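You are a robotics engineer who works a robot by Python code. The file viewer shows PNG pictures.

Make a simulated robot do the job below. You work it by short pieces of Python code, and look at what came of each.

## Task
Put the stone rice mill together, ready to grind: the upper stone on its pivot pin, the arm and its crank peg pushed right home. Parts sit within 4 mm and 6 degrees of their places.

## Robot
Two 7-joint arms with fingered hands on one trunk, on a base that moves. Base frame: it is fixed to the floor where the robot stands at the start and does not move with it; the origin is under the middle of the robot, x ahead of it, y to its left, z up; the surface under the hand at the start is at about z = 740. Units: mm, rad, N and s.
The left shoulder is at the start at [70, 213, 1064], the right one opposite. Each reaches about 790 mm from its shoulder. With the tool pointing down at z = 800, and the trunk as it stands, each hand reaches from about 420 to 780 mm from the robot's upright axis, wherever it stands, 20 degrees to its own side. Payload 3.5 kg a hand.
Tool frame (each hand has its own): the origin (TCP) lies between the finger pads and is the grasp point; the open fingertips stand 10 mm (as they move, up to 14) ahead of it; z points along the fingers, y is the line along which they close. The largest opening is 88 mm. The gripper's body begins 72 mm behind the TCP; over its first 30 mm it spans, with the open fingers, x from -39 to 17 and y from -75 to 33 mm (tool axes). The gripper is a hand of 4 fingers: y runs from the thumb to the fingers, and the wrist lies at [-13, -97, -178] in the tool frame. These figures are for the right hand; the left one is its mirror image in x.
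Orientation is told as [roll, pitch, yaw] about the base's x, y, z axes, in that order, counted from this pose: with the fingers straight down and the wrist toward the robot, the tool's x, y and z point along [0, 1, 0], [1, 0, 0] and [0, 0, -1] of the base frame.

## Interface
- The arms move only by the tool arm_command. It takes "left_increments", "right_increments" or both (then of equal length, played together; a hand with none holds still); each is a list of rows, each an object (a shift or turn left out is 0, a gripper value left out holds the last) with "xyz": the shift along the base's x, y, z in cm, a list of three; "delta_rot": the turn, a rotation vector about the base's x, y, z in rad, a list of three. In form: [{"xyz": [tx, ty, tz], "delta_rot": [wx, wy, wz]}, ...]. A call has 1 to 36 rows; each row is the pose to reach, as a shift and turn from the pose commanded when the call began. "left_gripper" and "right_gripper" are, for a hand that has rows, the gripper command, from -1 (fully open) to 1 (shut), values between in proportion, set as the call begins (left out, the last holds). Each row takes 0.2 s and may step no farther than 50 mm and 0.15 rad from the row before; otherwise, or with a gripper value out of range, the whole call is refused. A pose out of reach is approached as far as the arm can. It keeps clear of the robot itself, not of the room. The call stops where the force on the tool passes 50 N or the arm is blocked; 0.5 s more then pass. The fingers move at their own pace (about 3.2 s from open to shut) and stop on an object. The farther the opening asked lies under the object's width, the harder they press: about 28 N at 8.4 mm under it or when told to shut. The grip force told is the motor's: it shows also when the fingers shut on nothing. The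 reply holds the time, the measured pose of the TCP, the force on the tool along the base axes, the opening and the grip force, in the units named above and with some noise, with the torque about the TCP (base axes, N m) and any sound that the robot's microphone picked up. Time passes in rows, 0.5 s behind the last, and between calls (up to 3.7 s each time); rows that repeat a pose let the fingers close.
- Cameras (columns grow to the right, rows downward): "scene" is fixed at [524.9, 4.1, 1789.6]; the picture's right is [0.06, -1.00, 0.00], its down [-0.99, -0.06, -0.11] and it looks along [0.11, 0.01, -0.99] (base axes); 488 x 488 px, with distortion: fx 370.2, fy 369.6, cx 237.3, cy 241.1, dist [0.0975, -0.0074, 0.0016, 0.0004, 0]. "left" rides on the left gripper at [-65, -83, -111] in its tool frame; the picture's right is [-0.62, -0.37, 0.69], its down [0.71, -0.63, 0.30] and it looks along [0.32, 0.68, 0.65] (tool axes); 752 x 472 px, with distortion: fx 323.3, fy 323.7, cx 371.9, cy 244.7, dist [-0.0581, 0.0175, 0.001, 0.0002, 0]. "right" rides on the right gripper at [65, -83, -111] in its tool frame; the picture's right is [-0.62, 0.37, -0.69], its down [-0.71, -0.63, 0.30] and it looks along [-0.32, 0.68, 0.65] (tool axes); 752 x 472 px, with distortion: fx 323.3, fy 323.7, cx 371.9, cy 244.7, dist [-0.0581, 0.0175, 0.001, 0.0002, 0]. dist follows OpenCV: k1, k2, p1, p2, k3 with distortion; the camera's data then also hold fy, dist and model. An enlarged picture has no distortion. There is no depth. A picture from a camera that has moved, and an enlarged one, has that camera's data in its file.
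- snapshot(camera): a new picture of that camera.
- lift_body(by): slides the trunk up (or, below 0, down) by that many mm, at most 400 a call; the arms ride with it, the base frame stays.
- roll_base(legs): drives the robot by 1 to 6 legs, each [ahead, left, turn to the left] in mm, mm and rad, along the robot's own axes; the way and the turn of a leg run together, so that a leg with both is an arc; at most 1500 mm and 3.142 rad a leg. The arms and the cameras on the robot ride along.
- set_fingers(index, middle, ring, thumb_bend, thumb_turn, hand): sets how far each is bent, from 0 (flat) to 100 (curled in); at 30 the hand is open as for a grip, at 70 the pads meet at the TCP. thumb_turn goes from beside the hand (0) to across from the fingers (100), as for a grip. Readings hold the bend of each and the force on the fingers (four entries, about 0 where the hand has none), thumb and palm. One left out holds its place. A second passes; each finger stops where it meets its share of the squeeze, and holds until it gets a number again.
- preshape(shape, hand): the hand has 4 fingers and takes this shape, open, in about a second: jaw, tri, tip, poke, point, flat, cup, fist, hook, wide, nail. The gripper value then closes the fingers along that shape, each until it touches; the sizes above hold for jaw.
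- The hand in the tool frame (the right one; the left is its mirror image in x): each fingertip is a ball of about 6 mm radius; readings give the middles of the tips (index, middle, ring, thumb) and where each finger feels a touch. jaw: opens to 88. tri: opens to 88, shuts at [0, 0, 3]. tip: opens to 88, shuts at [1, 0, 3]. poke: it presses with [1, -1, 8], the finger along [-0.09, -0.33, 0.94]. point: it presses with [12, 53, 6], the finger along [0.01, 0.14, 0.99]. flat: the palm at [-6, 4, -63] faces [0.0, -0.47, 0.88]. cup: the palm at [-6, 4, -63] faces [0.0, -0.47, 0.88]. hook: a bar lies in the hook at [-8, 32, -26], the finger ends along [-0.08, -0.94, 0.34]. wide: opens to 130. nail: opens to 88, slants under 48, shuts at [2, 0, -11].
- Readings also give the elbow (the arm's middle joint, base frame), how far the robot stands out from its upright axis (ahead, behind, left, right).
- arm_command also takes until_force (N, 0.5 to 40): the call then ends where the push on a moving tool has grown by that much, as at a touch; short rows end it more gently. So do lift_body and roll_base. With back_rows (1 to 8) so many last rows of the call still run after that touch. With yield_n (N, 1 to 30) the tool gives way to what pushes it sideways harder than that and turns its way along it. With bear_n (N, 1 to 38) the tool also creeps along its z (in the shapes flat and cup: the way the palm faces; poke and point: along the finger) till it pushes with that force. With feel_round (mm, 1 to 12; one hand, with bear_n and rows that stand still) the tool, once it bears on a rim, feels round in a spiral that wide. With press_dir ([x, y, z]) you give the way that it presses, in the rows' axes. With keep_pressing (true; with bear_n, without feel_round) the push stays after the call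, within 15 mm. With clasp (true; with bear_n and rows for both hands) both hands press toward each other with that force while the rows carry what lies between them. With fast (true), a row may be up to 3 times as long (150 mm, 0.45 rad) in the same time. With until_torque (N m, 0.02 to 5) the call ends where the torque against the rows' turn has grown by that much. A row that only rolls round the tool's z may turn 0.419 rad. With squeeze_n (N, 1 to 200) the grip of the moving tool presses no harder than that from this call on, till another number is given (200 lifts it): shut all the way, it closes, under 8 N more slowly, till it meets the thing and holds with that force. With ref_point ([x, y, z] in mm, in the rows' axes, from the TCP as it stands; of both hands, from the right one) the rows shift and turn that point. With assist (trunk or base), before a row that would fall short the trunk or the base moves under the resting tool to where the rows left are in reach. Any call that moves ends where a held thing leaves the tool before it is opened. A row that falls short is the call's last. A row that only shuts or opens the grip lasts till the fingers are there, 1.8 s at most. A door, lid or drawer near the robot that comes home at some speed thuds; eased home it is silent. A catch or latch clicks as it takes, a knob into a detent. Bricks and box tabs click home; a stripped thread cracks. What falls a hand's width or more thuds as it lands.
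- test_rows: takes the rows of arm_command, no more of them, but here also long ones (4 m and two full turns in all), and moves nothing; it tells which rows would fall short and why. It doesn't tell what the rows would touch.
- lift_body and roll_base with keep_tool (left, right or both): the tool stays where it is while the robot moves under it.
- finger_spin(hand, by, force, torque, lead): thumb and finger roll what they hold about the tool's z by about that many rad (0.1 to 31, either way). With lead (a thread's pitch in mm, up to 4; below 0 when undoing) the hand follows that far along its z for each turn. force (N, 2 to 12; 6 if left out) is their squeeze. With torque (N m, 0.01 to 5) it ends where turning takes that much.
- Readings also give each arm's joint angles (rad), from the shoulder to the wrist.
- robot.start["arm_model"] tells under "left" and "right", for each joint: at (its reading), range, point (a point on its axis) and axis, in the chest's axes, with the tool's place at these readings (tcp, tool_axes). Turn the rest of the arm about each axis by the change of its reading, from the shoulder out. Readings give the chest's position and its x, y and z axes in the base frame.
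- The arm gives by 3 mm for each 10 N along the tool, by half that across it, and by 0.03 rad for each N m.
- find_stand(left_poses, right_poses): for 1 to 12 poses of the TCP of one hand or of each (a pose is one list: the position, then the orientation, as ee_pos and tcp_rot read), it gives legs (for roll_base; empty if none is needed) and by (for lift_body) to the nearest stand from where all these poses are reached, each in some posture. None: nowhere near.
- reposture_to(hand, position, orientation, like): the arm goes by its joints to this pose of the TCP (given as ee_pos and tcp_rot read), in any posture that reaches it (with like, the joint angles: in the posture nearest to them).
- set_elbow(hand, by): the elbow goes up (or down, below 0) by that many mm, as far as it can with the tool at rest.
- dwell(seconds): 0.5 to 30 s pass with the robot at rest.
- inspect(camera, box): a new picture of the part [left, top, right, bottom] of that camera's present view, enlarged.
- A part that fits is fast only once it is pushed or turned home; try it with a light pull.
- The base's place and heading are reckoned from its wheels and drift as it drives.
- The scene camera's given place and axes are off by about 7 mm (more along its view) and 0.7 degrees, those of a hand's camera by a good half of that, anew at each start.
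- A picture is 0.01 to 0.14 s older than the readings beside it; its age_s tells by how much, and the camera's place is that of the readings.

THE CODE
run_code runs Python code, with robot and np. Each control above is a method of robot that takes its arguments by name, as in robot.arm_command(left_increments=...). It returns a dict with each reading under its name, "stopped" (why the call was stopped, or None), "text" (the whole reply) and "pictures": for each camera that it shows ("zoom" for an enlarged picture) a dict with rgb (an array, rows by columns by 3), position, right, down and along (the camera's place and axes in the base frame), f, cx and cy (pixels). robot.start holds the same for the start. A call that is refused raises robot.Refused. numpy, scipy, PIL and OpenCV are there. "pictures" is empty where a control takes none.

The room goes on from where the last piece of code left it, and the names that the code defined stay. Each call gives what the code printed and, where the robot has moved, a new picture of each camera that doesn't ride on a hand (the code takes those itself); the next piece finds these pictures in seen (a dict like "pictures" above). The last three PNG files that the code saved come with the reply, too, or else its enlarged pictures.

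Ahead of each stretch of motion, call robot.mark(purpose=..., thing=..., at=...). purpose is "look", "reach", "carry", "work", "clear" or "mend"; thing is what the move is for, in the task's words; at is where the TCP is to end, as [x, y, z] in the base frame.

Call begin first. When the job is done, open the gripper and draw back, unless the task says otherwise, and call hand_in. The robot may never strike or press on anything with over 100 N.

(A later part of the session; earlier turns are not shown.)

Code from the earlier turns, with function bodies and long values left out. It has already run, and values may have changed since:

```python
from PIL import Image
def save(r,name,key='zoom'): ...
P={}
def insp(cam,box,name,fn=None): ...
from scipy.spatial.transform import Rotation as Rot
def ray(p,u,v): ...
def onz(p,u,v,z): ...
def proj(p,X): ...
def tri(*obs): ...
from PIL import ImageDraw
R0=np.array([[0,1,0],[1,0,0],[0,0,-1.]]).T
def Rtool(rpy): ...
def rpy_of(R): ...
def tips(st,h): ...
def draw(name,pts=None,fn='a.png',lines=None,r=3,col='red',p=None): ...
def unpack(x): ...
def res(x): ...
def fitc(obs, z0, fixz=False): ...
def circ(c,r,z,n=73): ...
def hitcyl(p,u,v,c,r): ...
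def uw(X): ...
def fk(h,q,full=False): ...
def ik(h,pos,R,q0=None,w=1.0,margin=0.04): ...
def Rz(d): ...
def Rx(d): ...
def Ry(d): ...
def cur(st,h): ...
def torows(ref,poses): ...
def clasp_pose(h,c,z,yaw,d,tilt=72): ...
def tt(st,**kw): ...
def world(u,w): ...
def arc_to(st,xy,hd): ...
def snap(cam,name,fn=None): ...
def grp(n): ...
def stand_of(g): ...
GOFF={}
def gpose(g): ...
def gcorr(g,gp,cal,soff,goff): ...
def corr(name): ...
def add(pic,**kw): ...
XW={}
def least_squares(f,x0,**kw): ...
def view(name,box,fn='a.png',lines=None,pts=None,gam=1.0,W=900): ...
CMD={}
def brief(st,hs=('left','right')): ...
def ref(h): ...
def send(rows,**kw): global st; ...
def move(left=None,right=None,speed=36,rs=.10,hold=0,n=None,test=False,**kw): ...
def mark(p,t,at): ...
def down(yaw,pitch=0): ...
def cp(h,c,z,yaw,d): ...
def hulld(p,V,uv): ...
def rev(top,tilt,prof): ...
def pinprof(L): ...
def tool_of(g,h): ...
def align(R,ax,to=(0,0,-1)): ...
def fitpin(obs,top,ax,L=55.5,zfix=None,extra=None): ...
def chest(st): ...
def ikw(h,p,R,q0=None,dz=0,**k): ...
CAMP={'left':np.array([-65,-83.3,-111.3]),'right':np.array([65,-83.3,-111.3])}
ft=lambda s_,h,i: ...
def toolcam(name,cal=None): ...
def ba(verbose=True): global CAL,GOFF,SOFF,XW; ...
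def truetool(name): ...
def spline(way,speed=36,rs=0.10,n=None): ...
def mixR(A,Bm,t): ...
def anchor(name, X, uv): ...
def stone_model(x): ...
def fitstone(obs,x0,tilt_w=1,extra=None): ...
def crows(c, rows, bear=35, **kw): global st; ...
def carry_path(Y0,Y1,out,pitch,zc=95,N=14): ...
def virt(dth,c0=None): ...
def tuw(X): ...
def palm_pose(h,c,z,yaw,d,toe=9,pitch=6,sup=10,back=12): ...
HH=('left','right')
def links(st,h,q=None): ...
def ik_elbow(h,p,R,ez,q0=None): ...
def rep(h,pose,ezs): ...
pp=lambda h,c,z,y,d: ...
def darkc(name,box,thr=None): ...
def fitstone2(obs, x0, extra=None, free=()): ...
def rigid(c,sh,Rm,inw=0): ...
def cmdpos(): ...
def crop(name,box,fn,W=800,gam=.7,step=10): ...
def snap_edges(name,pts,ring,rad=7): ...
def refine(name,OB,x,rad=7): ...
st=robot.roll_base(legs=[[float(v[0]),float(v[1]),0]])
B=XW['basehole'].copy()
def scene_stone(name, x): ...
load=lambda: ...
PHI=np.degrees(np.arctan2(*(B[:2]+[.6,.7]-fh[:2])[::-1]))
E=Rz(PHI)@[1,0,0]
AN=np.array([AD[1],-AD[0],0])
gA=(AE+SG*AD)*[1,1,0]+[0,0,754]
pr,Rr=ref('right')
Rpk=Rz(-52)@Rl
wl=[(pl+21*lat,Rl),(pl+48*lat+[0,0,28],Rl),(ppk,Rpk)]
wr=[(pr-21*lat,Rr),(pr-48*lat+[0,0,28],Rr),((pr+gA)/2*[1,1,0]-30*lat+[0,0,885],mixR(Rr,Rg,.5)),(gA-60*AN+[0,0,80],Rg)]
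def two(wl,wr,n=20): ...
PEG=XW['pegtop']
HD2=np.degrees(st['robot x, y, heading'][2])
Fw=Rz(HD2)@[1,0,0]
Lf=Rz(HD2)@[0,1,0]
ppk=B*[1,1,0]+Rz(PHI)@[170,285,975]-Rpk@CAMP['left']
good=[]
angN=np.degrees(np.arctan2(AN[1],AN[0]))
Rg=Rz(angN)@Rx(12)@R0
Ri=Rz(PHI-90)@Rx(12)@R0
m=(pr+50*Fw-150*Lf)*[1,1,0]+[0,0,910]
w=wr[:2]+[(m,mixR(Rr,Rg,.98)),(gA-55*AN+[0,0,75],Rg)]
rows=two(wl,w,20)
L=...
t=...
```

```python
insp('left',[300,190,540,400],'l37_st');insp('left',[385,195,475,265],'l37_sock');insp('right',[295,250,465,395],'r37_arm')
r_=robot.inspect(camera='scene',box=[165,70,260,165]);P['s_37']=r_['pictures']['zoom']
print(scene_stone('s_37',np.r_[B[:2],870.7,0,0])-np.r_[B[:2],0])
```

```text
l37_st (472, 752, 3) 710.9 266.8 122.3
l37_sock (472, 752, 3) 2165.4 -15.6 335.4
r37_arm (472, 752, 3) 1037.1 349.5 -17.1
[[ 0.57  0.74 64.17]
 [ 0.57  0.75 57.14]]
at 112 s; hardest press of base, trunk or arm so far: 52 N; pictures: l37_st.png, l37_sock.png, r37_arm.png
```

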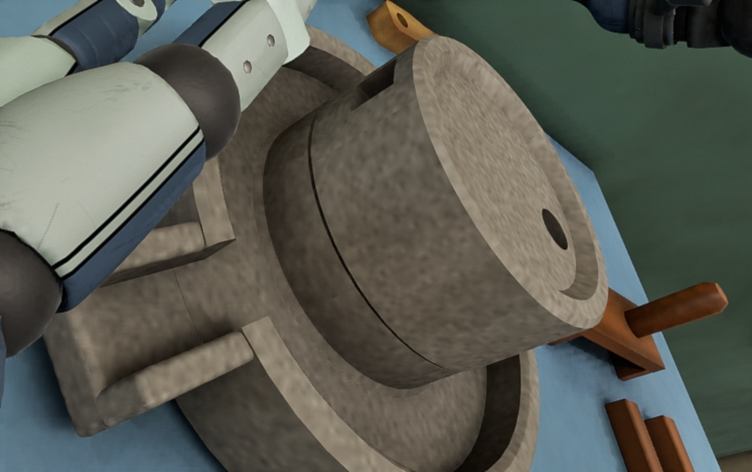

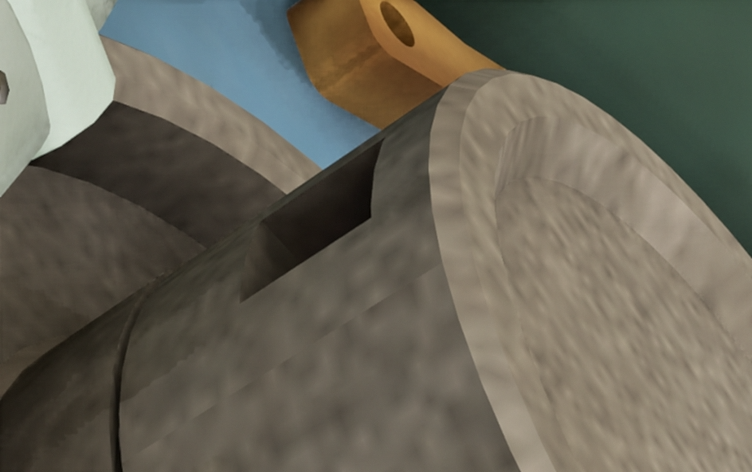

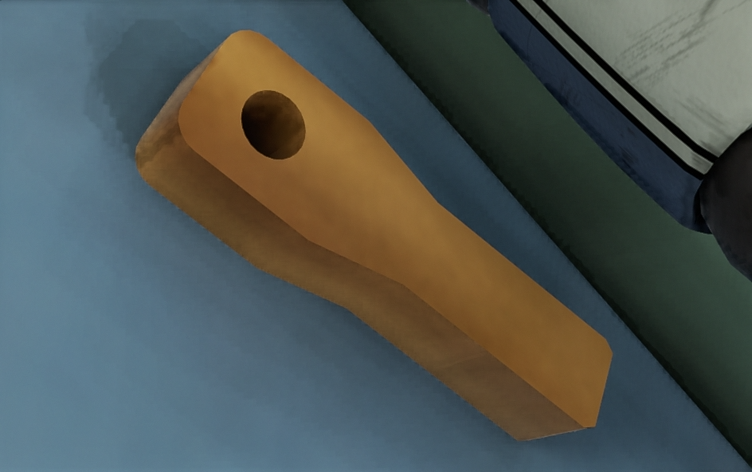

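```python
print(proj(corr('l37_st'),[XW[k] for k in('spA','spC','spD','pegtop','rNL')]))
add('l37_st',spA=(234.5,238.5),spC=(269,316),rNL=(665,369));add('l37_sock',armhole=(397,24))
add('r37_arm',armhole=(273.5,125),armE1=(595,427),armE2=(612.5,352))
ba(False);B=XW['basehole'].copy();SCn=B[:2]+[.57,.75];print(B,GOFF['l37'],GOFF['r37'])
for uv in [(371,216),(384,138),(240,301),(257,224),(437,230),(130,340),(121,420)]: print(uv,hitcyl(corr('l37_sock'),*uv,SCn,75))
def sock_lines(phi,zc,w=12.5,hh=12.5,r=74):
    return [np.array([np.r_[SCn,0]+Rz(phi)@[r,a*w,zc+b*hh] for a,b in((1,1),(1,-1),(-1,-1),(-1,1),(1,1))])]
view('l37_sock',[180,80,520,340],lines=sock_lines(PHI,843,14,14)+stone_model(np.r_[SCn,870.7,0,0])[0][:3],gam=.6)
AH=XW['armhole'];AE=(XW['armE1']+XW['armE2'])/2;AD=(AH-AE)*[1,1,0];AD/=np.linalg.norm(AD);AN=np.array([AD[1],-AD[0],0]);print(AH,AE,AD)
prof=[(0,10),(3,12),(60,12),(85,18),(121,18),(125,14)]
ARM2=np.array([(s_,w_) for s_,w_ in prof]+[(s_,-w_) for s_,w_ in prof[::-1]]+[prof[0]],float)
def arm_lines(o,Rm): return [np.c_[ARM2,np.full(len(ARM2),z)]@Rm.T+o for z in(12,-12)]+[circ([105,0],8,12)@Rm.T+o]
RA0=np.c_[AD,-AN,[0,0,1]];OA0=np.r_[AE[:2],750.3]
view('r37_arm',[100,0,660,472],lines=arm_lines(OA0,RA0),fn='b.png')
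print(truetool('r37_arm')[0],ref('right')[0],cur(st,'right')[0],np.degrees(rpy_of(truetool('r37_arm')[1])),np.degrees(rpy_of(Rg)))
```

```text
[[233.36 234.73]
 [267.43 311.23]
 [205.54 241.48]
 [719.69 287.04]
 [664.1  362.37]]
cost 41.84066194610833 {'s': array([-4.73,  0.73, -7.31,  0.22, -0.96, -0.22]), 'l': array([-4.15, -5.43, -1.82,  0.13,  0.25, -0.34]), 'r': array([ 0.07, -2.34, -0.23,  0.3 , -0.02, -0.14])} {4: array([0., 0., 0.]), 0: array([11.23, -2.51,  1.94]), 1: array([8.44, 2.02, 1.83]), 2: array([-11.42,  -1.42,  -1.03]), 3: array([-0.52,  0.71, -0.08])}
[960.05 131.03 808.19] [ 0.07 -0.78 -0.15  0.1   0.01 -0.04] [ 0.15 -0.14  0.43  0.    0.    0.01]
(371, 216) (array([1035.16,  140.05,  860.42]), np.float64(6.331854102320001), np.True_)
(384, 138) (array([1034.49,  118.79,  861.19]), np.float64(-9.975726569085591), np.True_)
(240, 301) (array([1035.18,  139.9 ,  836.04]), np.float64(6.214068106823267), np.True_)
(257, 224) (array([1034.51,  118.91,  836.45]), np.float64(-9.880653184902497), np.True_)
(437, 230) (array([1033.18,  150.77,  870.65]), np.float64(14.664841314772728), np.True_)
(130, 340) (array([1035.62,  130.92,  812.74]), np.float64(-0.6576287619730026), np.True_)
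(121, 420) (array([1033.69,  148.68,  812.26]), np.float64(13.02039412366705), np.True_)
[ 923.3  -193.64  762.5 ] [ 833.3  -247.96  762.42] [0.86 0.52 0.  ]
[ 901.58 -145.23  829.88] [ 901.24 -145.2   829.  ] [ 900.6 -144.6  829.6] [ 12.82   0.63 -58.62] [ 12.     0.   -58.74]
at 112 s; hardest press of base, trunk or arm so far: 52 N; pictures: a.png, b.png
```

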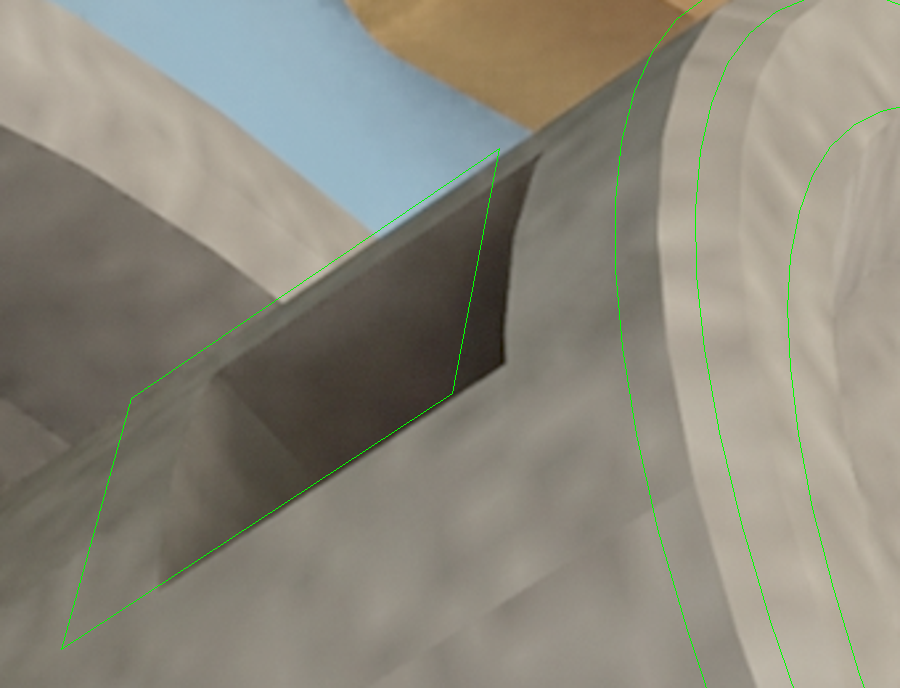

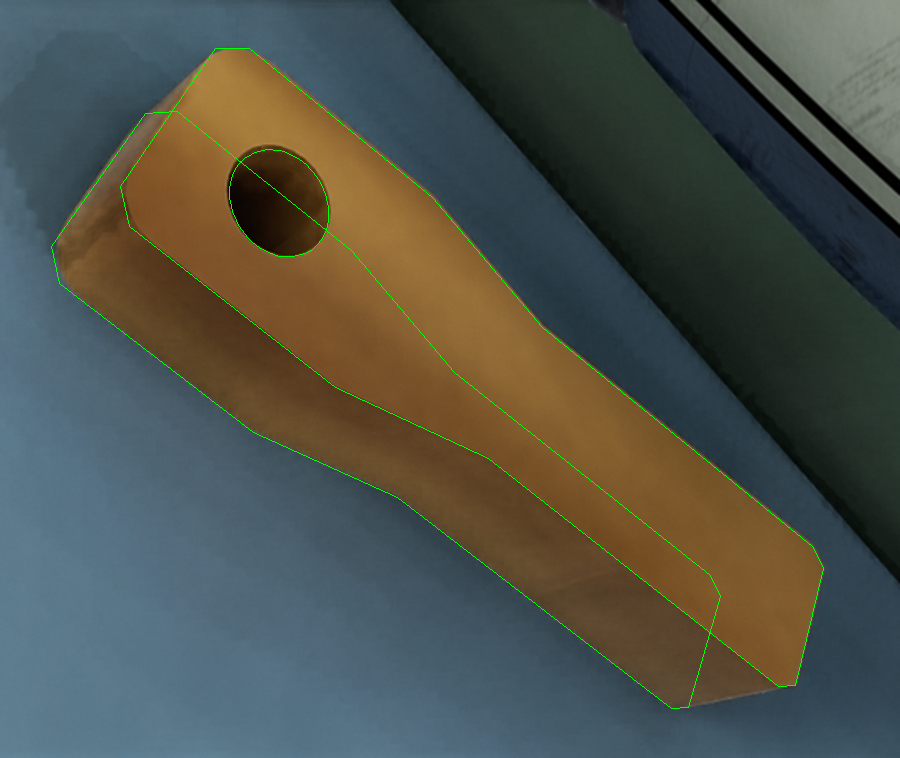

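```python
angN=np.degrees(np.arctan2(AN[1],AN[0]));Rg=Rz(angN)@Rx(12)@R0
SG=109
gA=(AE+SG*AD)*[1,1,0]+[0,0,754.3]
mark('reach','arm',gA)
st=robot.preshape(shape='jaw',hand='right')
CMD['right']=((truetool('r37_arm')[0]+cur(st,'right')[0])/2,cur(st,'right')[1])
move(right=[(gA-10*AN+[0,0,42],Rg),(gA+[0,0,16],Rg),(gA,Rg)],speed=14,right_gripper=-0.25)
insp('right',[250,220,500,472],'r38_arm');view('r38_arm',[0,0,752,472],lines=arm_lines(OA0,RA0),pts=tips(st,'right'))
print((tips(st,'right')-OA0)@RA0)
```

```text
t 115.4 stopped: None
right [926.3, -192.7, 752.6] [ 11.97   0.11 -58.79] F [0.0, 0.2, -0.1] T [-0.01, -0.02, 0.0] w 55.4 g 0.0 ff [0.0, 0.0, 0.1, 0.0, 0.0, 0.0] bend [45.0, 45.0, 45.0, 45.0, 99.0] tips [[4.8, 32.4, 4.4], [-8.9, 33.0, 4.8], [-22.6, 34.0, -0.3], [0.1, -33.3, 3.1]]
  > right joints allow a turn about the tool's z of: [0.698, -0.349]
  > hardest press of base, trunk or arm so far: 52 N
  > stops so far: 4
r38_arm (472, 752, 3) 589.2 370.2 45.4
[[113.84 -33.13  -1.07]
 [100.52 -33.74  -4.31]
 [ 86.06 -34.77  -2.16]
 [108.86  32.56  -0.65]]
at 115 s; hardest press of base, trunk or arm so far: 52 N; pictures: scene, r38_arm.png, a.png
```

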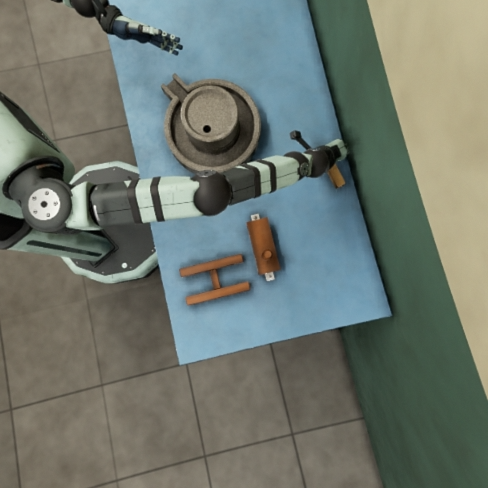

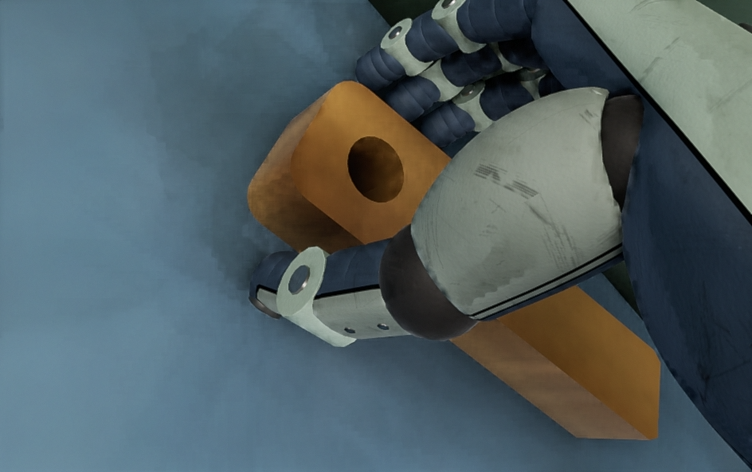

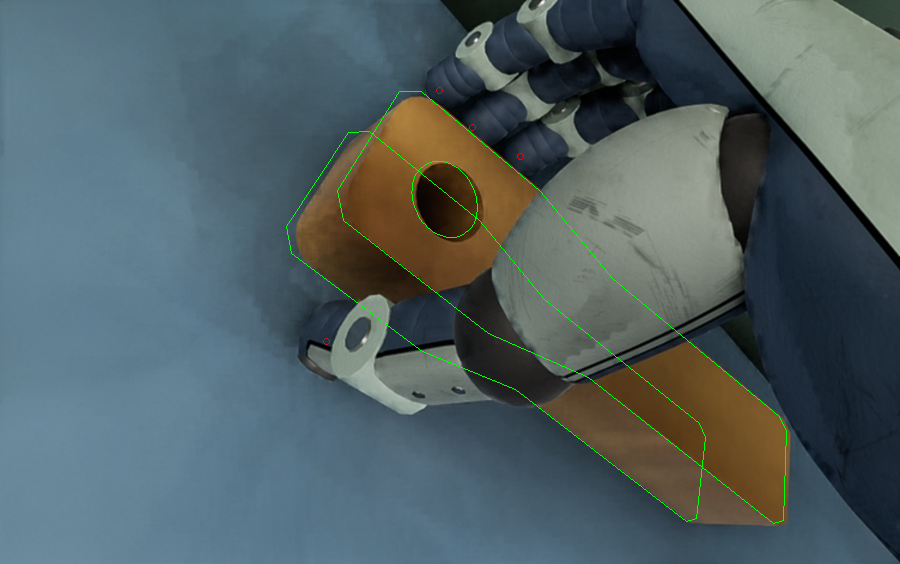

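```python
send({'right':[ref('right')]},right_gripper=0.36,squeeze_n=20)
insp('right',[250,220,600,472],'r39_arm')
if not st['stopped']:
    mark('carry','arm',np.r_[SCn,850]+150*E)
    move(right=[(gA-4*AN+[0,0,24],Rg)],speed=10)
    insp('right',[250,220,600,472],'r40_arm')
```

```text
t 116.9 stopped: None
right [926.1, -192.9, 754.0] [ 11.97   0.11 -58.79] F [-0.2, 0.3, -0.2] T [0.0, 0.0, 0.01] w 28.6 g 8.1 ff [6.7, 3.7, 2.1, 0.1, 12.9, 0.1] bend [56.0, 57.0, 58.0, 55.0, 100.0] tips [[4.9, 20.5, 3.4], [-8.3, 20.4, 3.1], [-23.3, 19.3, 1.1], [1.1, -23.2, 3.1]]
  > left_mean force: [0.14, 0.14, 0.15]
  > right_mean force: [0.0, -0.13, -0.19]
  > right_touch: [[5.7, 17.2, 4.2], [-9.1, 15.5, 2.9], [-23.0, 14.6, -0.5], [0.7, -18.9, 1.8]]
  > right joints allow a turn about the tool's z of: [0.698, -0.349]
  > hardest press of base, trunk or arm so far: 52 N
  > stops so far: 4
r39_arm (472, 752, 3) 582.7 275.1 45.8
t 118.2 stopped: None
right [923.8, -189.1, 776.5] [ 11.97   0.23 -58.79] F [-0.5, 0.0, -1.2] T [0.0, 0.0, 0.0] w 31.3 g 7.3 ff [2.4, 1.4, 0.7, 0.1, 4.6, 0.0] bend [57.0, 57.0, 57.0, 55.0, 100.0] tips [[4.9, 20.5, 3.4], [-10.0, 21.0, 2.5], [-22.4, 19.3, 0.4], [0.3, -24.3, 2.1]]
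  > right_touch: [[5.2, 17.2, 2.9], [-8.7, 15.4, 3.8], [-22.8, 15.0, 0.8], [-1.2, -19.9, 3.3]]
  > right joints allow a turn about the tool's z of: [0.873, -0.524]
  > hardest press of base, trunk or arm so far: 52 N
  > stops so far: 4
r40_arm (472, 752, 3) 582.7 275.1 45.8
at 118 s; hardest press of base, trunk or arm so far: 52 N; pictures: scene, r39_arm.png, r40_arm.png
```

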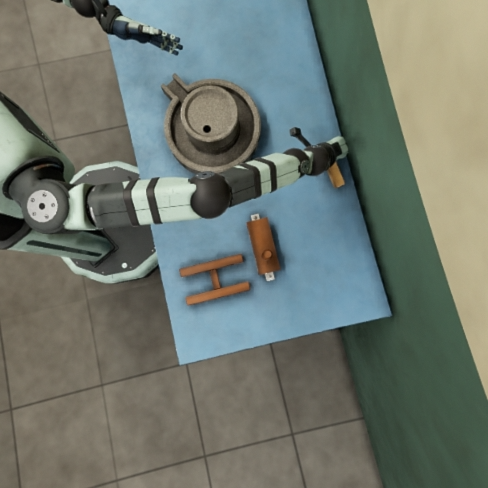

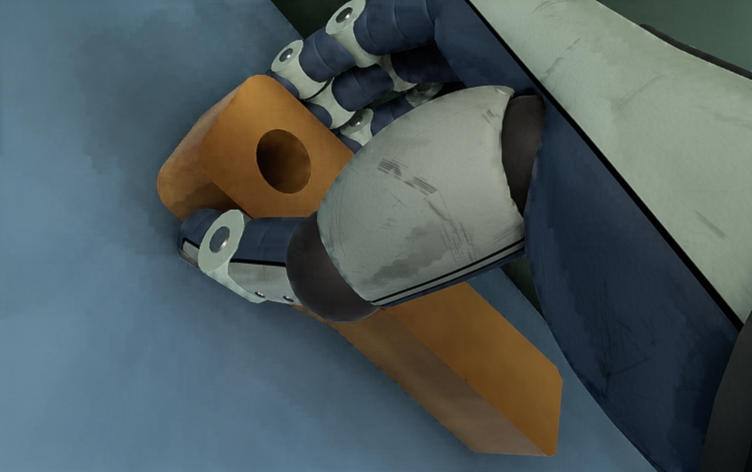

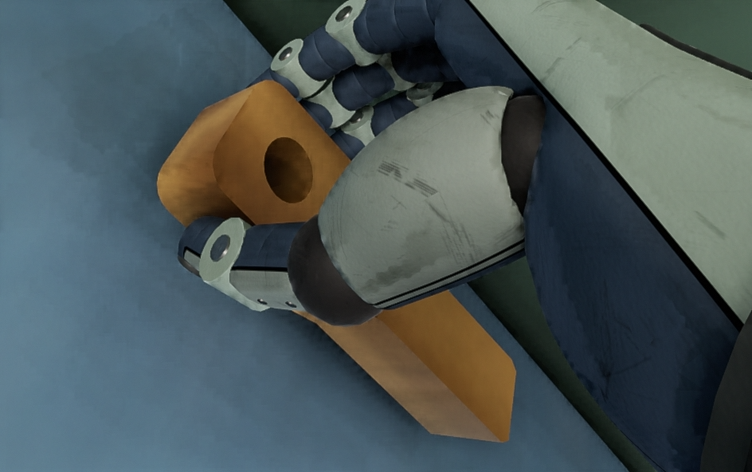

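```python
mark('mend','arm',gA)
move(right=[(gA,Rg)],speed=10)
send({'right':[ref('right')]},right_gripper=0.62,squeeze_n=26)
insp('right',[250,220,600,472],'r41_arm')
if not st['stopped']:
    mark('carry','arm',np.r_[SCn,850]+150*E)
    move(right=[(gA-4*AN+[0,0,24],Rg)],speed=10)
    insp('right',[250,220,600,472],'r42_arm')
```

```text
t 119.4 stopped: None
right [925.4, -192.2, 753.0] [ 11.97   0.11 -58.79] F [0.3, -0.1, 0.5] T [-0.03, 0.02, -0.02] w 30.3 g 7.9 ff [3.7, 2.3, 1.4, 0.1, 7.0, 0.0] bend [57.0, 57.0, 58.0, 55.0, 100.0] tips [[4.3, 20.6, 4.7], [-8.7, 20.0, 3.3], [-22.8, 18.9, 1.0], [0.3, -24.3, 2.1]]
  > right_touch: [[5.0, 17.1, 4.5], [-9.0, 16.5, 3.6], [-23.2, 14.3, 0.1], [-0.8, -19.6, 1.9]]
  > right joints allow a turn about the tool's z of: [0.698, -0.349]
  > hardest press of base, trunk or arm so far: 52 N
  > stops so far: 4
t 120.1 stopped: None
right [925.2, -192.1, 753.0] [ 11.97   0.11 -58.79] F [-0.3, 0.4, 1.1] T [-0.04, 0.03, 0.01] w 25.1 g 25.8 ff [14.3, 7.4, 3.3, 0.0, 25.0, 0.0] bend [57.0, 58.0, 59.0, 55.0, 100.0] tips [[3.9, 19.7, 2.7], [-8.7, 20.0, 3.3], [-22.8, 18.9, 1.0], [-0.8, -23.0, 3.7]]
  > left_mean force: [0.2, -0.19, -0.27]
  > right_mean force: [-0.22, -0.34, 0.51]
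  > right_touch: [[4.8, 16.8, 3.6], [-8.8, 17.0, 3.3], [-23.4, 15.5, 0.0], [0.0, -18.8, 1.7]]
  > right joints allow a turn about the tool's z of: [0.698, -0.349]
  > hardest press of base, trunk or arm so far: 52 N
  > stops so far: 4
r41_arm (472, 752, 3) 582.7 275.1 45.8
t 121.8 stopped: None
right [924.1, -188.7, 778.2] [ 12.09   0.23 -58.79] F [0.7, 0.3, -0.2] T [0.04, -0.03, 0.02] w 23.5 g 22.9 ff [13.6, 7.2, 3.8, 0.1, 24.5, 0.1] bend [57.0, 57.0, 58.0, 55.0, 100.0] tips [[6.3, 19.7, 4.3], [-8.7, 20.0, 3.3], [-22.8, 18.9, 1.0], [-0.6, -21.9, 2.2]]
  > right_touch: [[4.8, 16.0, 3.7], [-8.8, 16.2, 2.7], [-22.3, 15.1, -0.5], [-0.4, -18.5, 2.3]]
  > right joints allow a turn about the tool's z of: [0.873, -0.524]
  > hardest press of base, trunk or arm so far: 52 N
  > stops so far: 4
r42_arm (472, 752, 3) 582.7 275.1 45.8
at 122 s; hardest press of base, trunk or arm so far: 52 N; pictures: scene, r41_arm.png, r42_arm.png
```

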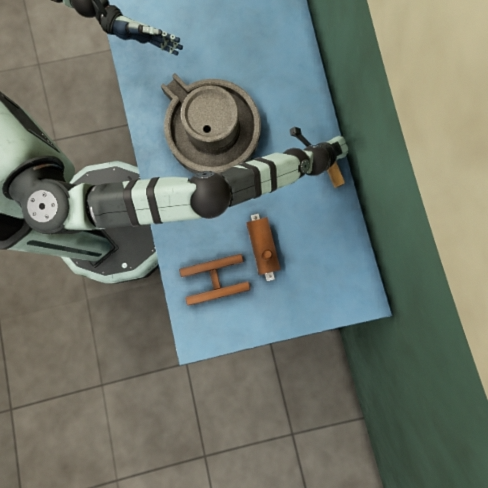

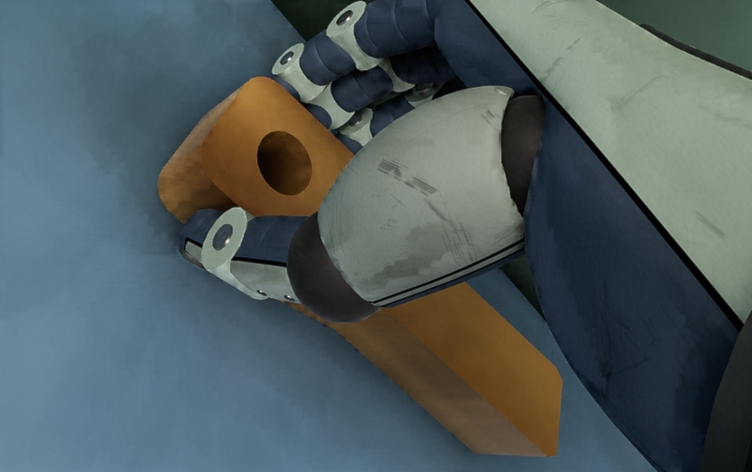

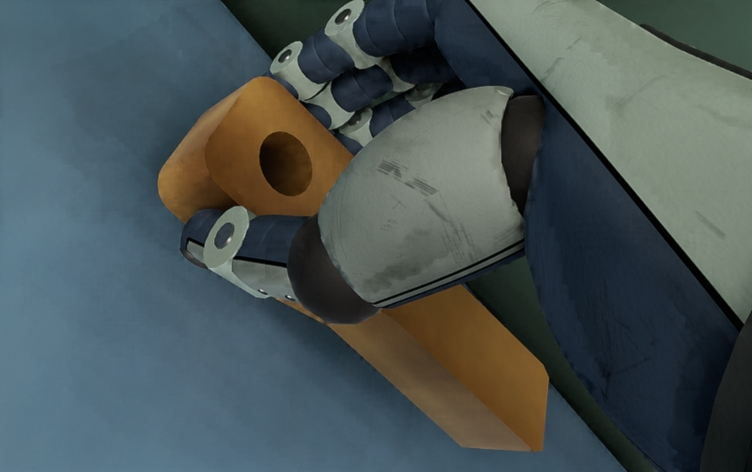

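```python
AF={'hole':[105,0,12],'tn':[0,10,12],'tf':[0,-10,12],'bn':[0,10,-12]}
def fitarm_tool(name,uv,o0,Rm0):
    p=toolcam(name)
    def f(x):
        Rm=Rot.from_rotvec(np.radians(x[3:])).as_matrix()@Rm0;g=np.array([109,0,0.]);o=o0+Rm0@g+x[:3]-Rm@g
        return np.concatenate([proj(p,o+Rm@AF[k])[0]-uv[k] for k in uv]+[x[:3]/.7,x[3:]/[2,10,2]])
    s=least_squares(f,np.zeros(6));x=s.x;Rm=Rot.from_rotvec(np.radians(x[3:])).as_matrix()@Rm0;g=np.array([109,0,0.]);print(x,np.abs(s.fun).max())
    return o0+Rm0@g+x[:3]-Rm@g,Rm
p41=np.array([925.6,-192.4,753.2]);o0=Rg.T@(OA0-p41);Rm0=Rg.T@RA0
print({k:proj(toolcam('r41_arm'),o0+Rm0@AF[k])[0] for k in AF})
o41,Rm41=fitarm_tool('r41_arm',{'hole':(285,163),'tn':(556,455),'tf':(562,381),'bn':(474,451)},o0,Rm0)
o42,Rm42=fitarm_tool('r42_arm',{'hole':(286,164),'tn':(542,450),'tf':(549,377),'bn':(462,446)},o41,Rm41)
x37=fitstone2({'l37_sock':{'sil':[(440,90),(330,165),(210,247),(60,345),(560,87),(660,157),(740,243)],2:[(430,150),(437,230),(463,330),(500,420)]},'l37_st':{'sil':[(530,349),(470,367),(607,280),(590,220)],2:[(450,190),(500,270),(560,322)]}},np.r_[SCn,871,0,0])
for uv in [(371,216),(384,138),(240,301),(257,224),(437,230),(130,340),(121,420)]: print(uv,hitcyl(corr('l37_sock'),*uv,x37[:2],75))
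fh=onz(corr('s_37'),*darkc('s_37',[180,265,250,335])[0],864.2);cc=scene_stone('s_37',np.r_[B[:2],871.2,0,0]);print(cc,np.degrees(np.arctan2(*(cc[1,:2]-fh[:2])[::-1])))
```

```text
{'hole': array([278.7 , 161.09]), 'tn': array([557.35, 425.02]), 'tf': array([559.95, 351.64]), 'bn': array([485.58, 424.18])}
[-0.46  0.08 -1.61 -1.1   1.23  3.83] 4.901960738377056
[ 0.27 -0.23 -0.41  0.48  2.55 -0.63] 4.339715399584406
rms 4.57 [997.57 183.48 893.02   2.22  -2.04  10.28 -10.69  -0.96 -10.28  10.69   0.96]
(371, 216) (array([1068.24,  208.57,  890.72]), np.float64(19.544985264456464), np.True_)
(384, 138) (array([1070.79,  199.7 ,  894.05]), np.float64(12.489060300662272), np.True_)
(240, 301) (array([1068.27,  208.49,  872.79]), np.float64(19.480234911433797), np.True_)
(257, 224) (array([1070.78,  199.74,  876.4 ]), np.float64(12.516954529046677), np.True_)
(437, 230) (array([1065.82,  214.58,  897.47]), np.float64(24.493565823406666), np.True_)
(130, 340) (array([1069.66,  204.17,  857.01]), np.float64(16.01157410927734), np.True_)
(121, 420) (array([1066.36,  213.35,  854.23]), np.float64(23.46499253504611), np.True_)
[[960.55 131.69  64.09]
 [960.59 131.7   57.08]] -4.369282543530354
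at 122 s; hardest press of base, trunk or arm so far: 52 N; pictures: none, as the robot has not moved
```

```python
def fitarm_tool(name,uv,o0,Rm0):
    p=toolcam(name);g=np.array([109,0,0.])
    def un(x):
        Rm=Rot.from_rotvec(np.radians(x[3:])).as_matrix()@Rm0;return o0+Rm0@g+x[:3]-Rm@g,Rm
    def f(x):
        o,Rm=un(x);return np.concatenate([proj(p,o+Rm@AF[k])[0]-uv[k] for k in uv]+[x[:3]/1.5,x[3:]/[2,10,10]])
    s=least_squares(f,np.zeros(6));print(s.x,s.fun[:2*len(uv)]);return un(s.x)
AF['bn']=[3,12,-12]
o41,Rm41=fitarm_tool('r41_arm',{'hole':(285,163),'tn':(556,455),'tf':(562,381),'bn':(474,451)},o0,Rm0)
o42,Rm42=fitarm_tool('r42_arm',{'hole':(286,164),'tn':(542,450),'tf':(549,377),'bn':(462,446)},o41,Rm41)
def viewt(name,lines,fn='a.png'):
    im=Image.fromarray(P[name]['rgb']).resize((1128,708));d=ImageDraw.Draw(im)
    for L in lines: d.line([tuple(x) for x in (proj(toolcam(name),L)+.5)*1.5],fill='lime')
    im.save(fn)
viewt('r42_arm',arm_lines(o42,Rm42))
SCn=cc[:,:2].mean(0)
ob={'l37_sock':{'sil':[(440,90),(330,165),(210,247),(560,87),(660,157),(740,243)],2:[(430,150),(437,230),(463,330),(500,420)]},'l37_st':{'sil':[(530,349),(607,280),(590,220)],2:[(450,190),(500,270),(560,322)]}}
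cps={n:corr(n) for n in ob}
def f(x):
    Ls,_=stone_model(np.r_[x,0,0]);V=np.vstack(Ls)
    return np.concatenate([hulld(cps[n],V if k=='sil' else Ls[k],np.array(uv,float))/(2 if 'sock' in n else 1) for n in ob for k,uv in ob[n].items()]+[(x-np.r_[SCn,871])/2])
s=least_squares(f,np.r_[SCn,871]);x37=s.x;print(x37,s.fun)
for uv in [(371,216),(384,138),(240,301),(257,224),(437,230),(130,340),(121,420)]: print(uv,hitcyl(corr('l37_sock'),*uv,x37[:2],75))
view('l37_sock',[180,80,520,340],lines=[L+np.r_[x37[:2]-SCn,0] for L in sock_lines(-4.3,x37[2]-25.5)]+stone_model(np.r_[x37,0,0])[0][:3],gam=.6,fn='b.png')
```

```text
[-1.22  0.66 -0.92 -1.24  0.56  3.88] [-0.05  0.05 -0.15  0.21  0.35 -0.79 -0.34  0.48]
[-0.15  0.22  0.3   0.39  2.28 -0.49] [-0.03  0.02  0.43  0.1  -0.03  0.   -0.4  -0.14]
[959.54 132.16 872.63] [ 0.56  0.38  0.11  0.05  0.96  0.93 -1.   -1.42 -1.27 -2.42 -1.8  -0.59 -0.53  3.2   5.3   1.37 -0.52  0.23  0.82]
(371, 216) (array([1034.29,  138.24,  859.61]), np.float64(4.653278933566533), np.True_)
(384, 138) (array([1032.26,  113.83,  859.18]), np.float64(-14.142410595601664), np.True_)
(240, 301) (array([1034.3 ,  138.08,  835.06]), np.float64(4.528775946163132), np.True_)
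(257, 224) (array([1032.31,  114.  ,  834.03]), np.float64(-14.006626984394734), np.True_)
(437, 230) (array([1032.51,  149.47,  870.11]), np.float64(13.343512576760242), np.True_)
(130, 340) (array([1034.44,  128.39,  811.21]), np.float64(-2.8764074135816324), np.True_)
(121, 420) (array([1032.99,  147.29,  811.36]), np.float64(11.643357147549098), np.True_)
at 122 s; hardest press of base, trunk or arm so far: 52 N; pictures: a.png, b.png
```

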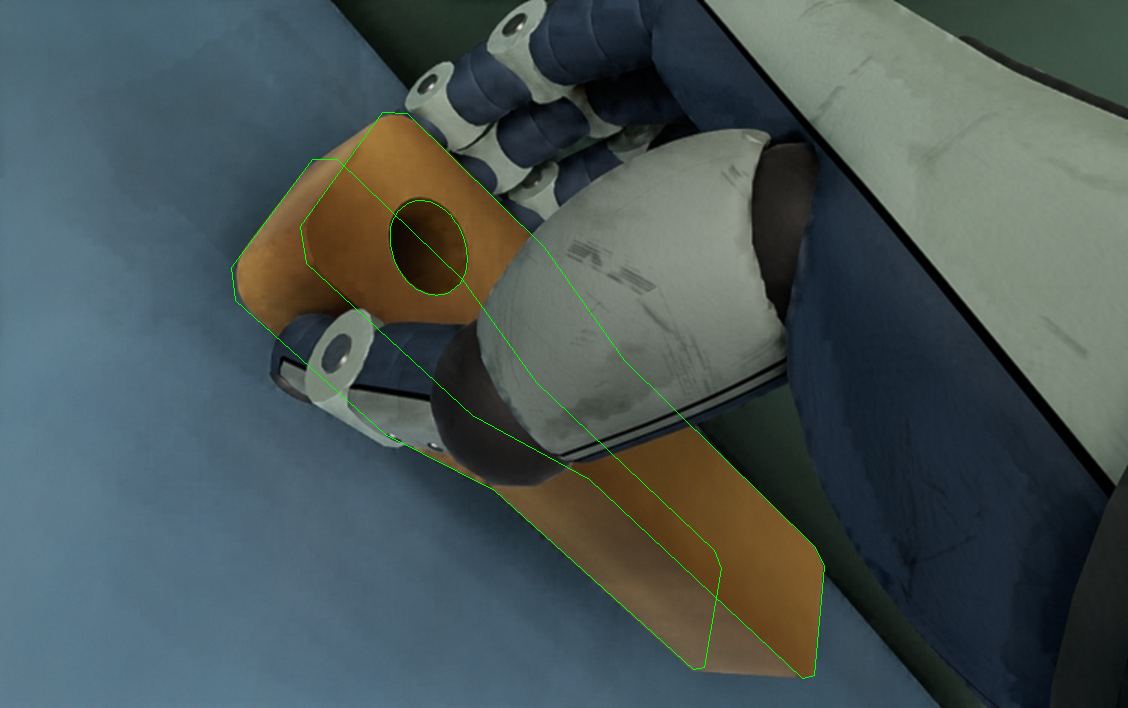

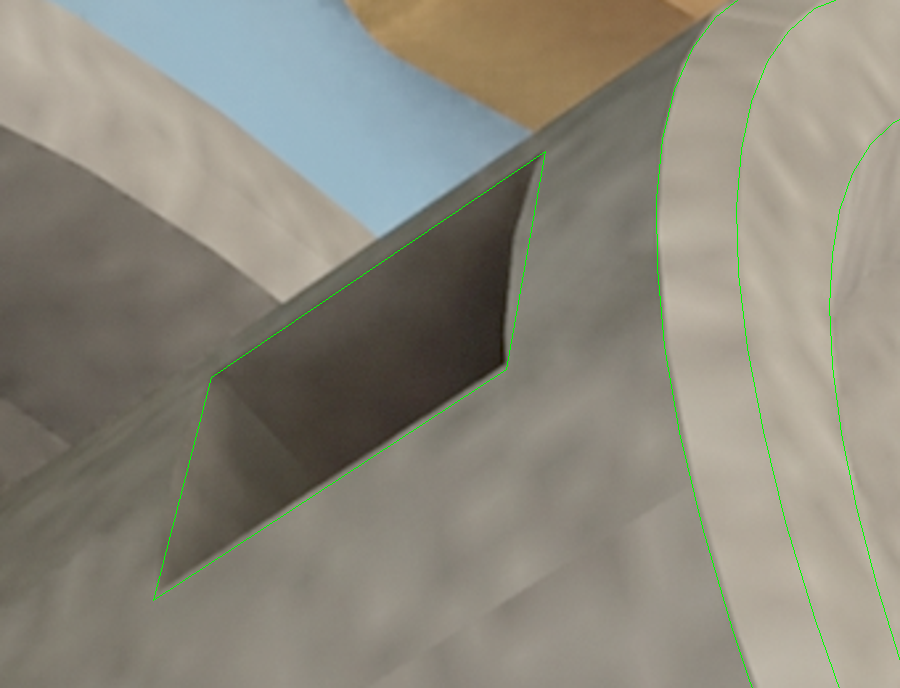

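```python
PHI=-4.4;E=Rz(PHI)@[1,0,0];ZS=846.3
RAw=Rz(PHI)
def arm_pose(r,o=None,Rm=None):
    o=o42 if o is None else o;Rm=Rm42 if Rm is None else Rm
    R=RAw@Rm.T;return np.r_[SCn,ZS]+r*E-R@o,R
q=arm_pose(82);print(q[0],np.degrees(rpy_of(q[1])))
w=[([965,-150,835],mixR(Rg,q[1],.15)),([1090,-50,855],mixR(Rg,q[1],.55)),(q[0]+6*E+[0,-35,2],q[1]),q]
rows=move(right=w,speed=28,test=True)
mark('carry','arm',arm_pose(40)[0])
send(rows)
insp('right',[250,220,600,472],'r43_arm');insp('right',[440,370,580,472],'r43_tip');insp('left',[370,170,470,255],'l43_sock')
```

```text
[1151.34  117.79  848.87] [  9.17   0.13 -90.9 ]
20 every row is in reach
right fingertips at the last pose, as now bent (base frame): [[1156.0, 97.0, 845.0], [1142.0, 97.0, 844.0], [1127.0, 99.0, 845.0], [1151.0, 139.0, 846.0]]
t 126.8 stopped: None
right [1150.2, 116.7, 848.2] [  8.71   0.29 -90.76] F [0.0, 0.3, -0.7] T [0.01, 0.0, 0.0] w 23.6 g 23.4 ff [12.6, 6.9, 3.4, 0.1, 23.0, 0.0] bend [57.0, 57.0, 58.0, 55.0, 100.0] tips [[3.8, 19.7, 2.6], [-8.7, 20.0, 3.3], [-22.8, 18.9, 1.0], [0.2, -23.2, 2.6]]
  > right_touch: [[4.3, 17.1, 4.7], [-8.6, 16.4, 3.5], [-23.6, 14.5, 0.2], [-0.3, -18.6, 2.3]]
  > right joints allow a turn about the tool's z of: [0.349, -2.793]
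  > hardest press of base, trunk or arm so far: 52 N
  > stops so far: 4
r43_arm (472, 752, 3) 582.7 275.1 45.8
r43_tip (472, 752, 3) 1393.5 -238.4 -544.7
l43_sock (472, 752, 3) 1781.3 108.6 414.8
at 127 s; hardest press of base, trunk or arm so far: 52 N; pictures: scene, r43_arm.png, r43_tip.png, l43_sock.png
```

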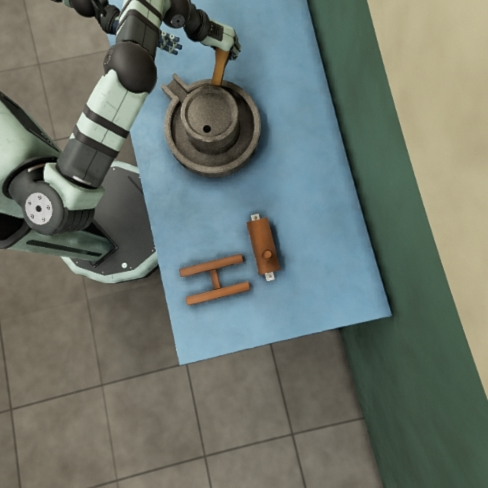

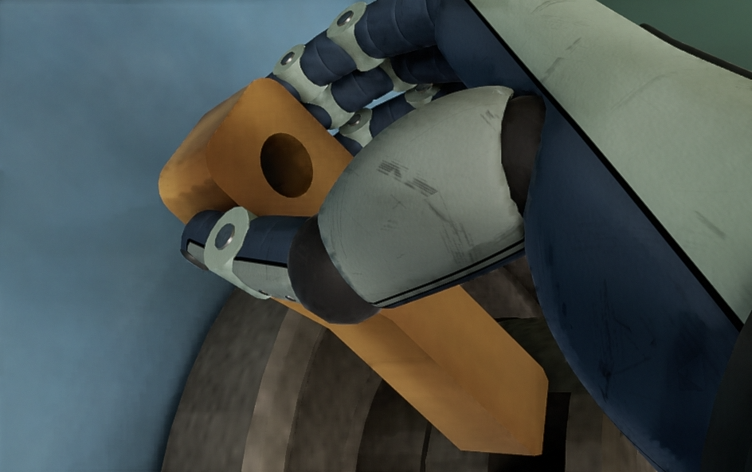

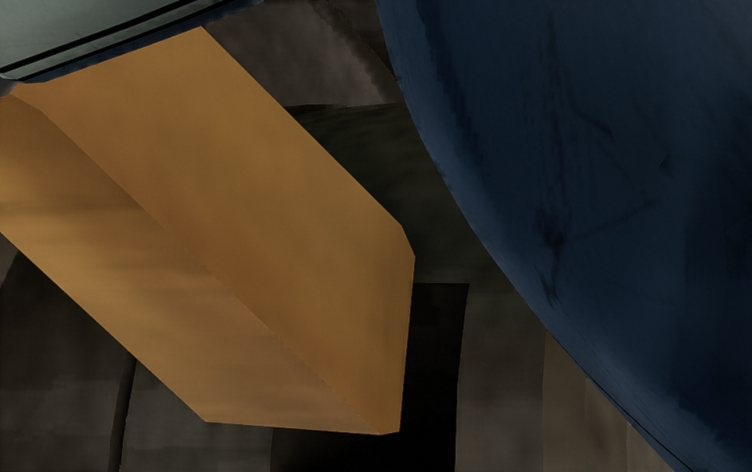

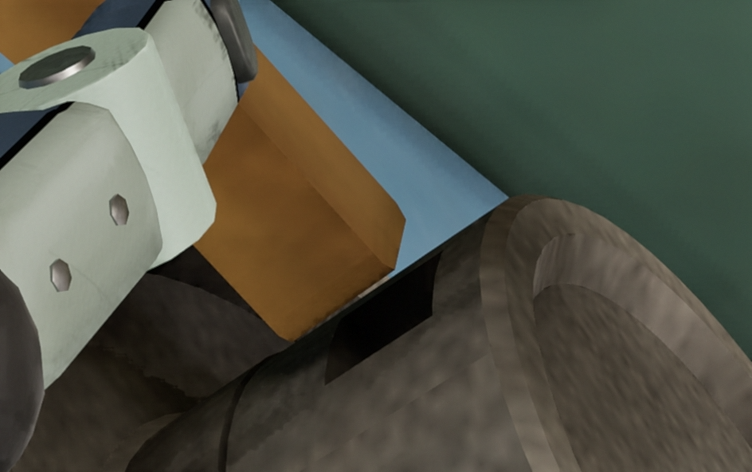

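```python
SO=np.r_[SCn,ZS]
SF={'Stf':[74,-12.4,12.4],'Stn':[74,12.4,12.4],'Sbn':[74,12.4,-12.4],'Sbf':[74,-12.4,-12.4]}
AF.update(tn2=[3,12,12],tf2=[3,-12,12],bn0=[0,10,-12])
AL={'Ltn':([3,12,12],[60,12,12]),'Lbn':([3,12,-12],[60,12,-12]),'Ltf':([3,-12,12],[60,-12,12])}
SCIRC={'Ctop':12.4,'Cbot':-12.4,'Cch':22.8}
def segd(q,uv):
    a=q[:-1];d=q[1:]-a;t=np.clip(((uv-a)*d).sum(1)/(d*d).sum(1),0,1);e=uv-(a+t[:,None]*d);i=np.argmin((e*e).sum(1));return np.cross(np.r_[d[i],0],np.r_[uv-a[i],0])[2]/np.linalg.norm(d[i])
def fitrel(obs,r0):
    cps={n:corr(n) for n in obs};gs=sorted({grp(n) for n in obs})
    def f(x):
        Rm=RAw@Rot.from_rotvec(np.radians(x[3:6])).as_matrix();o=SO+RAw@x[:3];r=[x[3:6]/2]
        for n in obs:
            i=gs.index(grp(n));p=dict(cps[n]);p['position']=p['position']+x[6+3*i:9+3*i]
            for k,uv in obs[n]:
                uv=np.array(uv,float)
                if k in SF: r.append(proj(p,SO+RAw@SF[k])[0]-uv)
                elif k in AF: r.append(proj(p,o+Rm@AF[k])[0]-uv)
                elif k in AL: r.append([segd(proj(p,o+np.array(AL[k])@Rm.T),uv)])
                else:
                    a=np.radians(np.linspace(-25,25,26));r.append([segd(proj(p,SO+np.c_[75*np.cos(a),75*np.sin(a),0*a+SCIRC[k]]@RAw.T),uv)])
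        return np.concatenate([np.concatenate(r[1:])/1.3,r[0],x[6:]/1.5])
    s=least_squares(f,np.r_[r0,np.zeros(5+3*len(gs))]);print('tip',s.x[:3],'roll,pitch,yaw',s.x[3:6],'cams',s.x[6:],'rms',np.sqrt(np.mean(s.fun**2)).round(2),np.sqrt(np.diag(np.linalg.inv(s.jac.T@s.jac)))[:6]);return s.x
xr=fitrel({'r43_tip':[('Stf',(468,284)),('Ctop',(457,450)),('Cbot',(272,450)),('Cch',(543,420)),('tn',(399,432)),('tf',(414,257)),('bn',(205,421)),('tn2',(379,435)),('tf2',(401,226))],'r43_arm':[('hole',(287,165.5))],
'l43_sock':[('Stn',(432,315)),('Sbn',(325,385)),('Stf',(443,251)),('tn',(394,269)),('tf',(406,220)),('bn0',(293,342)),('Ltn',(240,108)),('Lbn',(197,247)),('Ltf',(262,53)),('Cch',(481,280))]},82)
```

```text
tip [83.83  0.24 -0.19] roll,pitch,yaw [ 0.3   0.56 -0.53] cams [ 2.8   0.75 -0.31  2.88  0.6  -0.16] rms 0.67 [0.24 0.26 0.19 0.27 0.25 0.26]
at 127 s; hardest press of base, trunk or arm so far: 52 N; pictures: none, as the robot has not moved
```

```python
p,R=ref('right');tipw=SO+RAw@xr[:3];dR=RAw@Rot.from_rotvec(np.radians([-.2,-.3,.4])).as_matrix()@RAw.T
p1=tipw+dR@(p-tipw)+RAw@[0,-.24,.25];R1=dR@R
mark('work','arm',p1-48*E)
move(right=[(p1-4*E,R1),(p1-26*E,R1)],speed=3.5,until_force=5)
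print((cur(st,'right')[0]-p1)@RAw)
insp('right',[440,370,580,472],'r44_tip');insp('left',[370,170,470,255],'l44_sock')
```

```text
t 129.1 stopped: None
right [1124.8, 119.0, 849.0] [  9.22   0.   -90.41] F [-0.6, 1.4, -1.0] T [0.01, -0.02, -0.04] w 23.4 g 22.0 ff [12.2, 6.2, 3.4, 0.1, 22.4, 0.0] bend [57.0, 58.0, 59.0, 55.0, 100.0] tips [[5.3, 19.6, 3.5], [-10.2, 20.3, 3.0], [-24.0, 18.8, 0.1], [0.2, -23.2, 2.6]]
  > right_touch: [[5.9, 16.2, 5.1], [-9.6, 16.0, 2.7], [-22.8, 14.6, -0.3], [-0.9, -19.3, 3.3]]
  > right joints allow a turn about the tool's z of: [0.524, -3.142]
  > hardest press of base, trunk or arm so far: 52 N
  > stops so far: 4
[-26.53  -1.35  -0.68]
r44_tip (472, 752, 3) 1393.5 -238.4 -544.7
l44_sock (472, 752, 3) 1781.3 108.6 414.8
at 129 s; hardest press of base, trunk or arm so far: 52 N; pictures: scene, r44_tip.png, l44_sock.png
```

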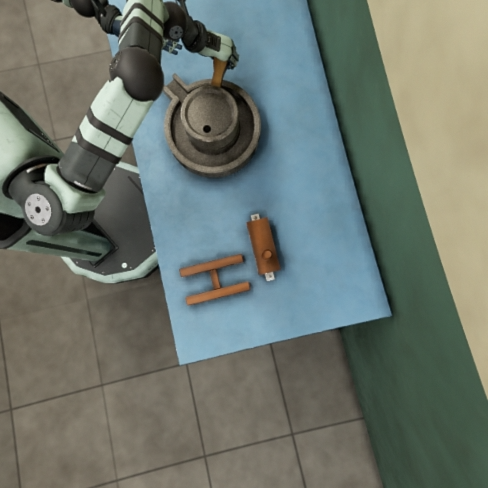

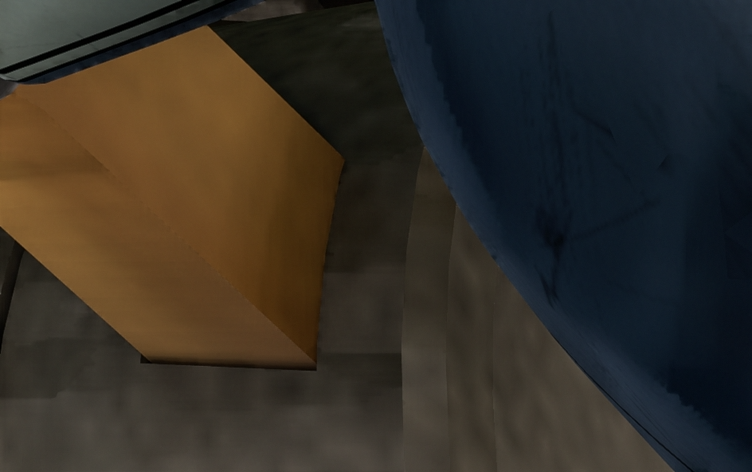

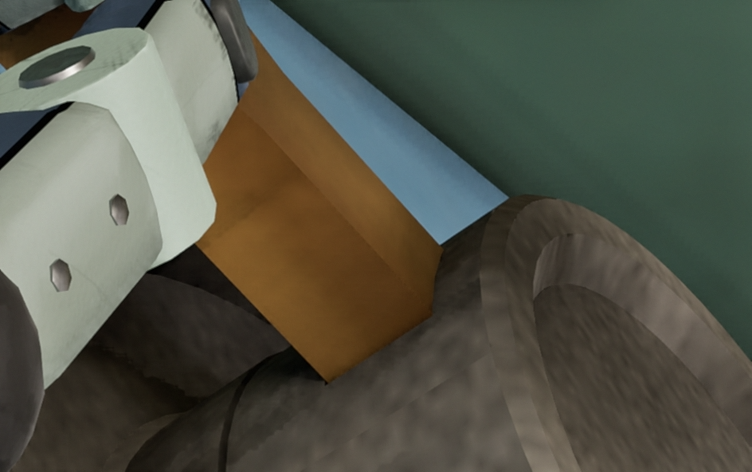

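```python
move(right=[(p1-68*E+RAw@[0,.5,0],R1)],speed=4,until_force=8)
print((cur(st,'right')[0]-p1)@RAw,np.array(st['right_wrist_force'])@RAw)
insp('right',[250,220,600,472],'r45_arm');insp('left',[370,170,470,255],'l45_sock')
```

```text
t 131.6 stopped: stopped in row 10 (right hand): the force on the tool changed by as much as was asked; the commanded pose now lies on the row's line, as far along as the tool got
right [1101.0, 122.4, 850.1] [  9.57  -0.06 -90.36] F [2.4, 0.2, -0.5] T [0.0, 0.0, -0.01] w 23.5 g 22.1 ff [12.4, 6.5, 3.0, 0.0, 22.2, 0.0] bend [57.0, 57.0, 59.0, 55.0, 100.0] tips [[5.5, 19.9, 4.2], [-10.2, 20.3, 3.0], [-24.0, 18.8, 0.1], [-0.1, -23.4, 2.1]]
  > right_touch: [[6.2, 16.5, 3.6], [-10.1, 16.0, 3.8], [-24.1, 14.7, 0.0], [0.4, -18.8, 2.1]]
  > right joints allow a turn about the tool's z of: [0.698, -3.491]
  > hardest press of base, trunk or arm so far: 52 N
  > stops so far: 4
  > stopped in row 10 (right hand): the force on the tool changed by as much as was asked; the commanded pose now lies on the row's line, as far along as the tool got
[-50.52   0.21   0.42] [ 2.38  0.38 -0.5 ]
r45_arm (472, 752, 3) 582.7 275.1 45.8
l45_sock (472, 752, 3) 1781.3 108.6 414.8
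at 132 s; hardest press of base, trunk or arm so far: 52 N; pictures: scene, r45_arm.png, l45_sock.png
```

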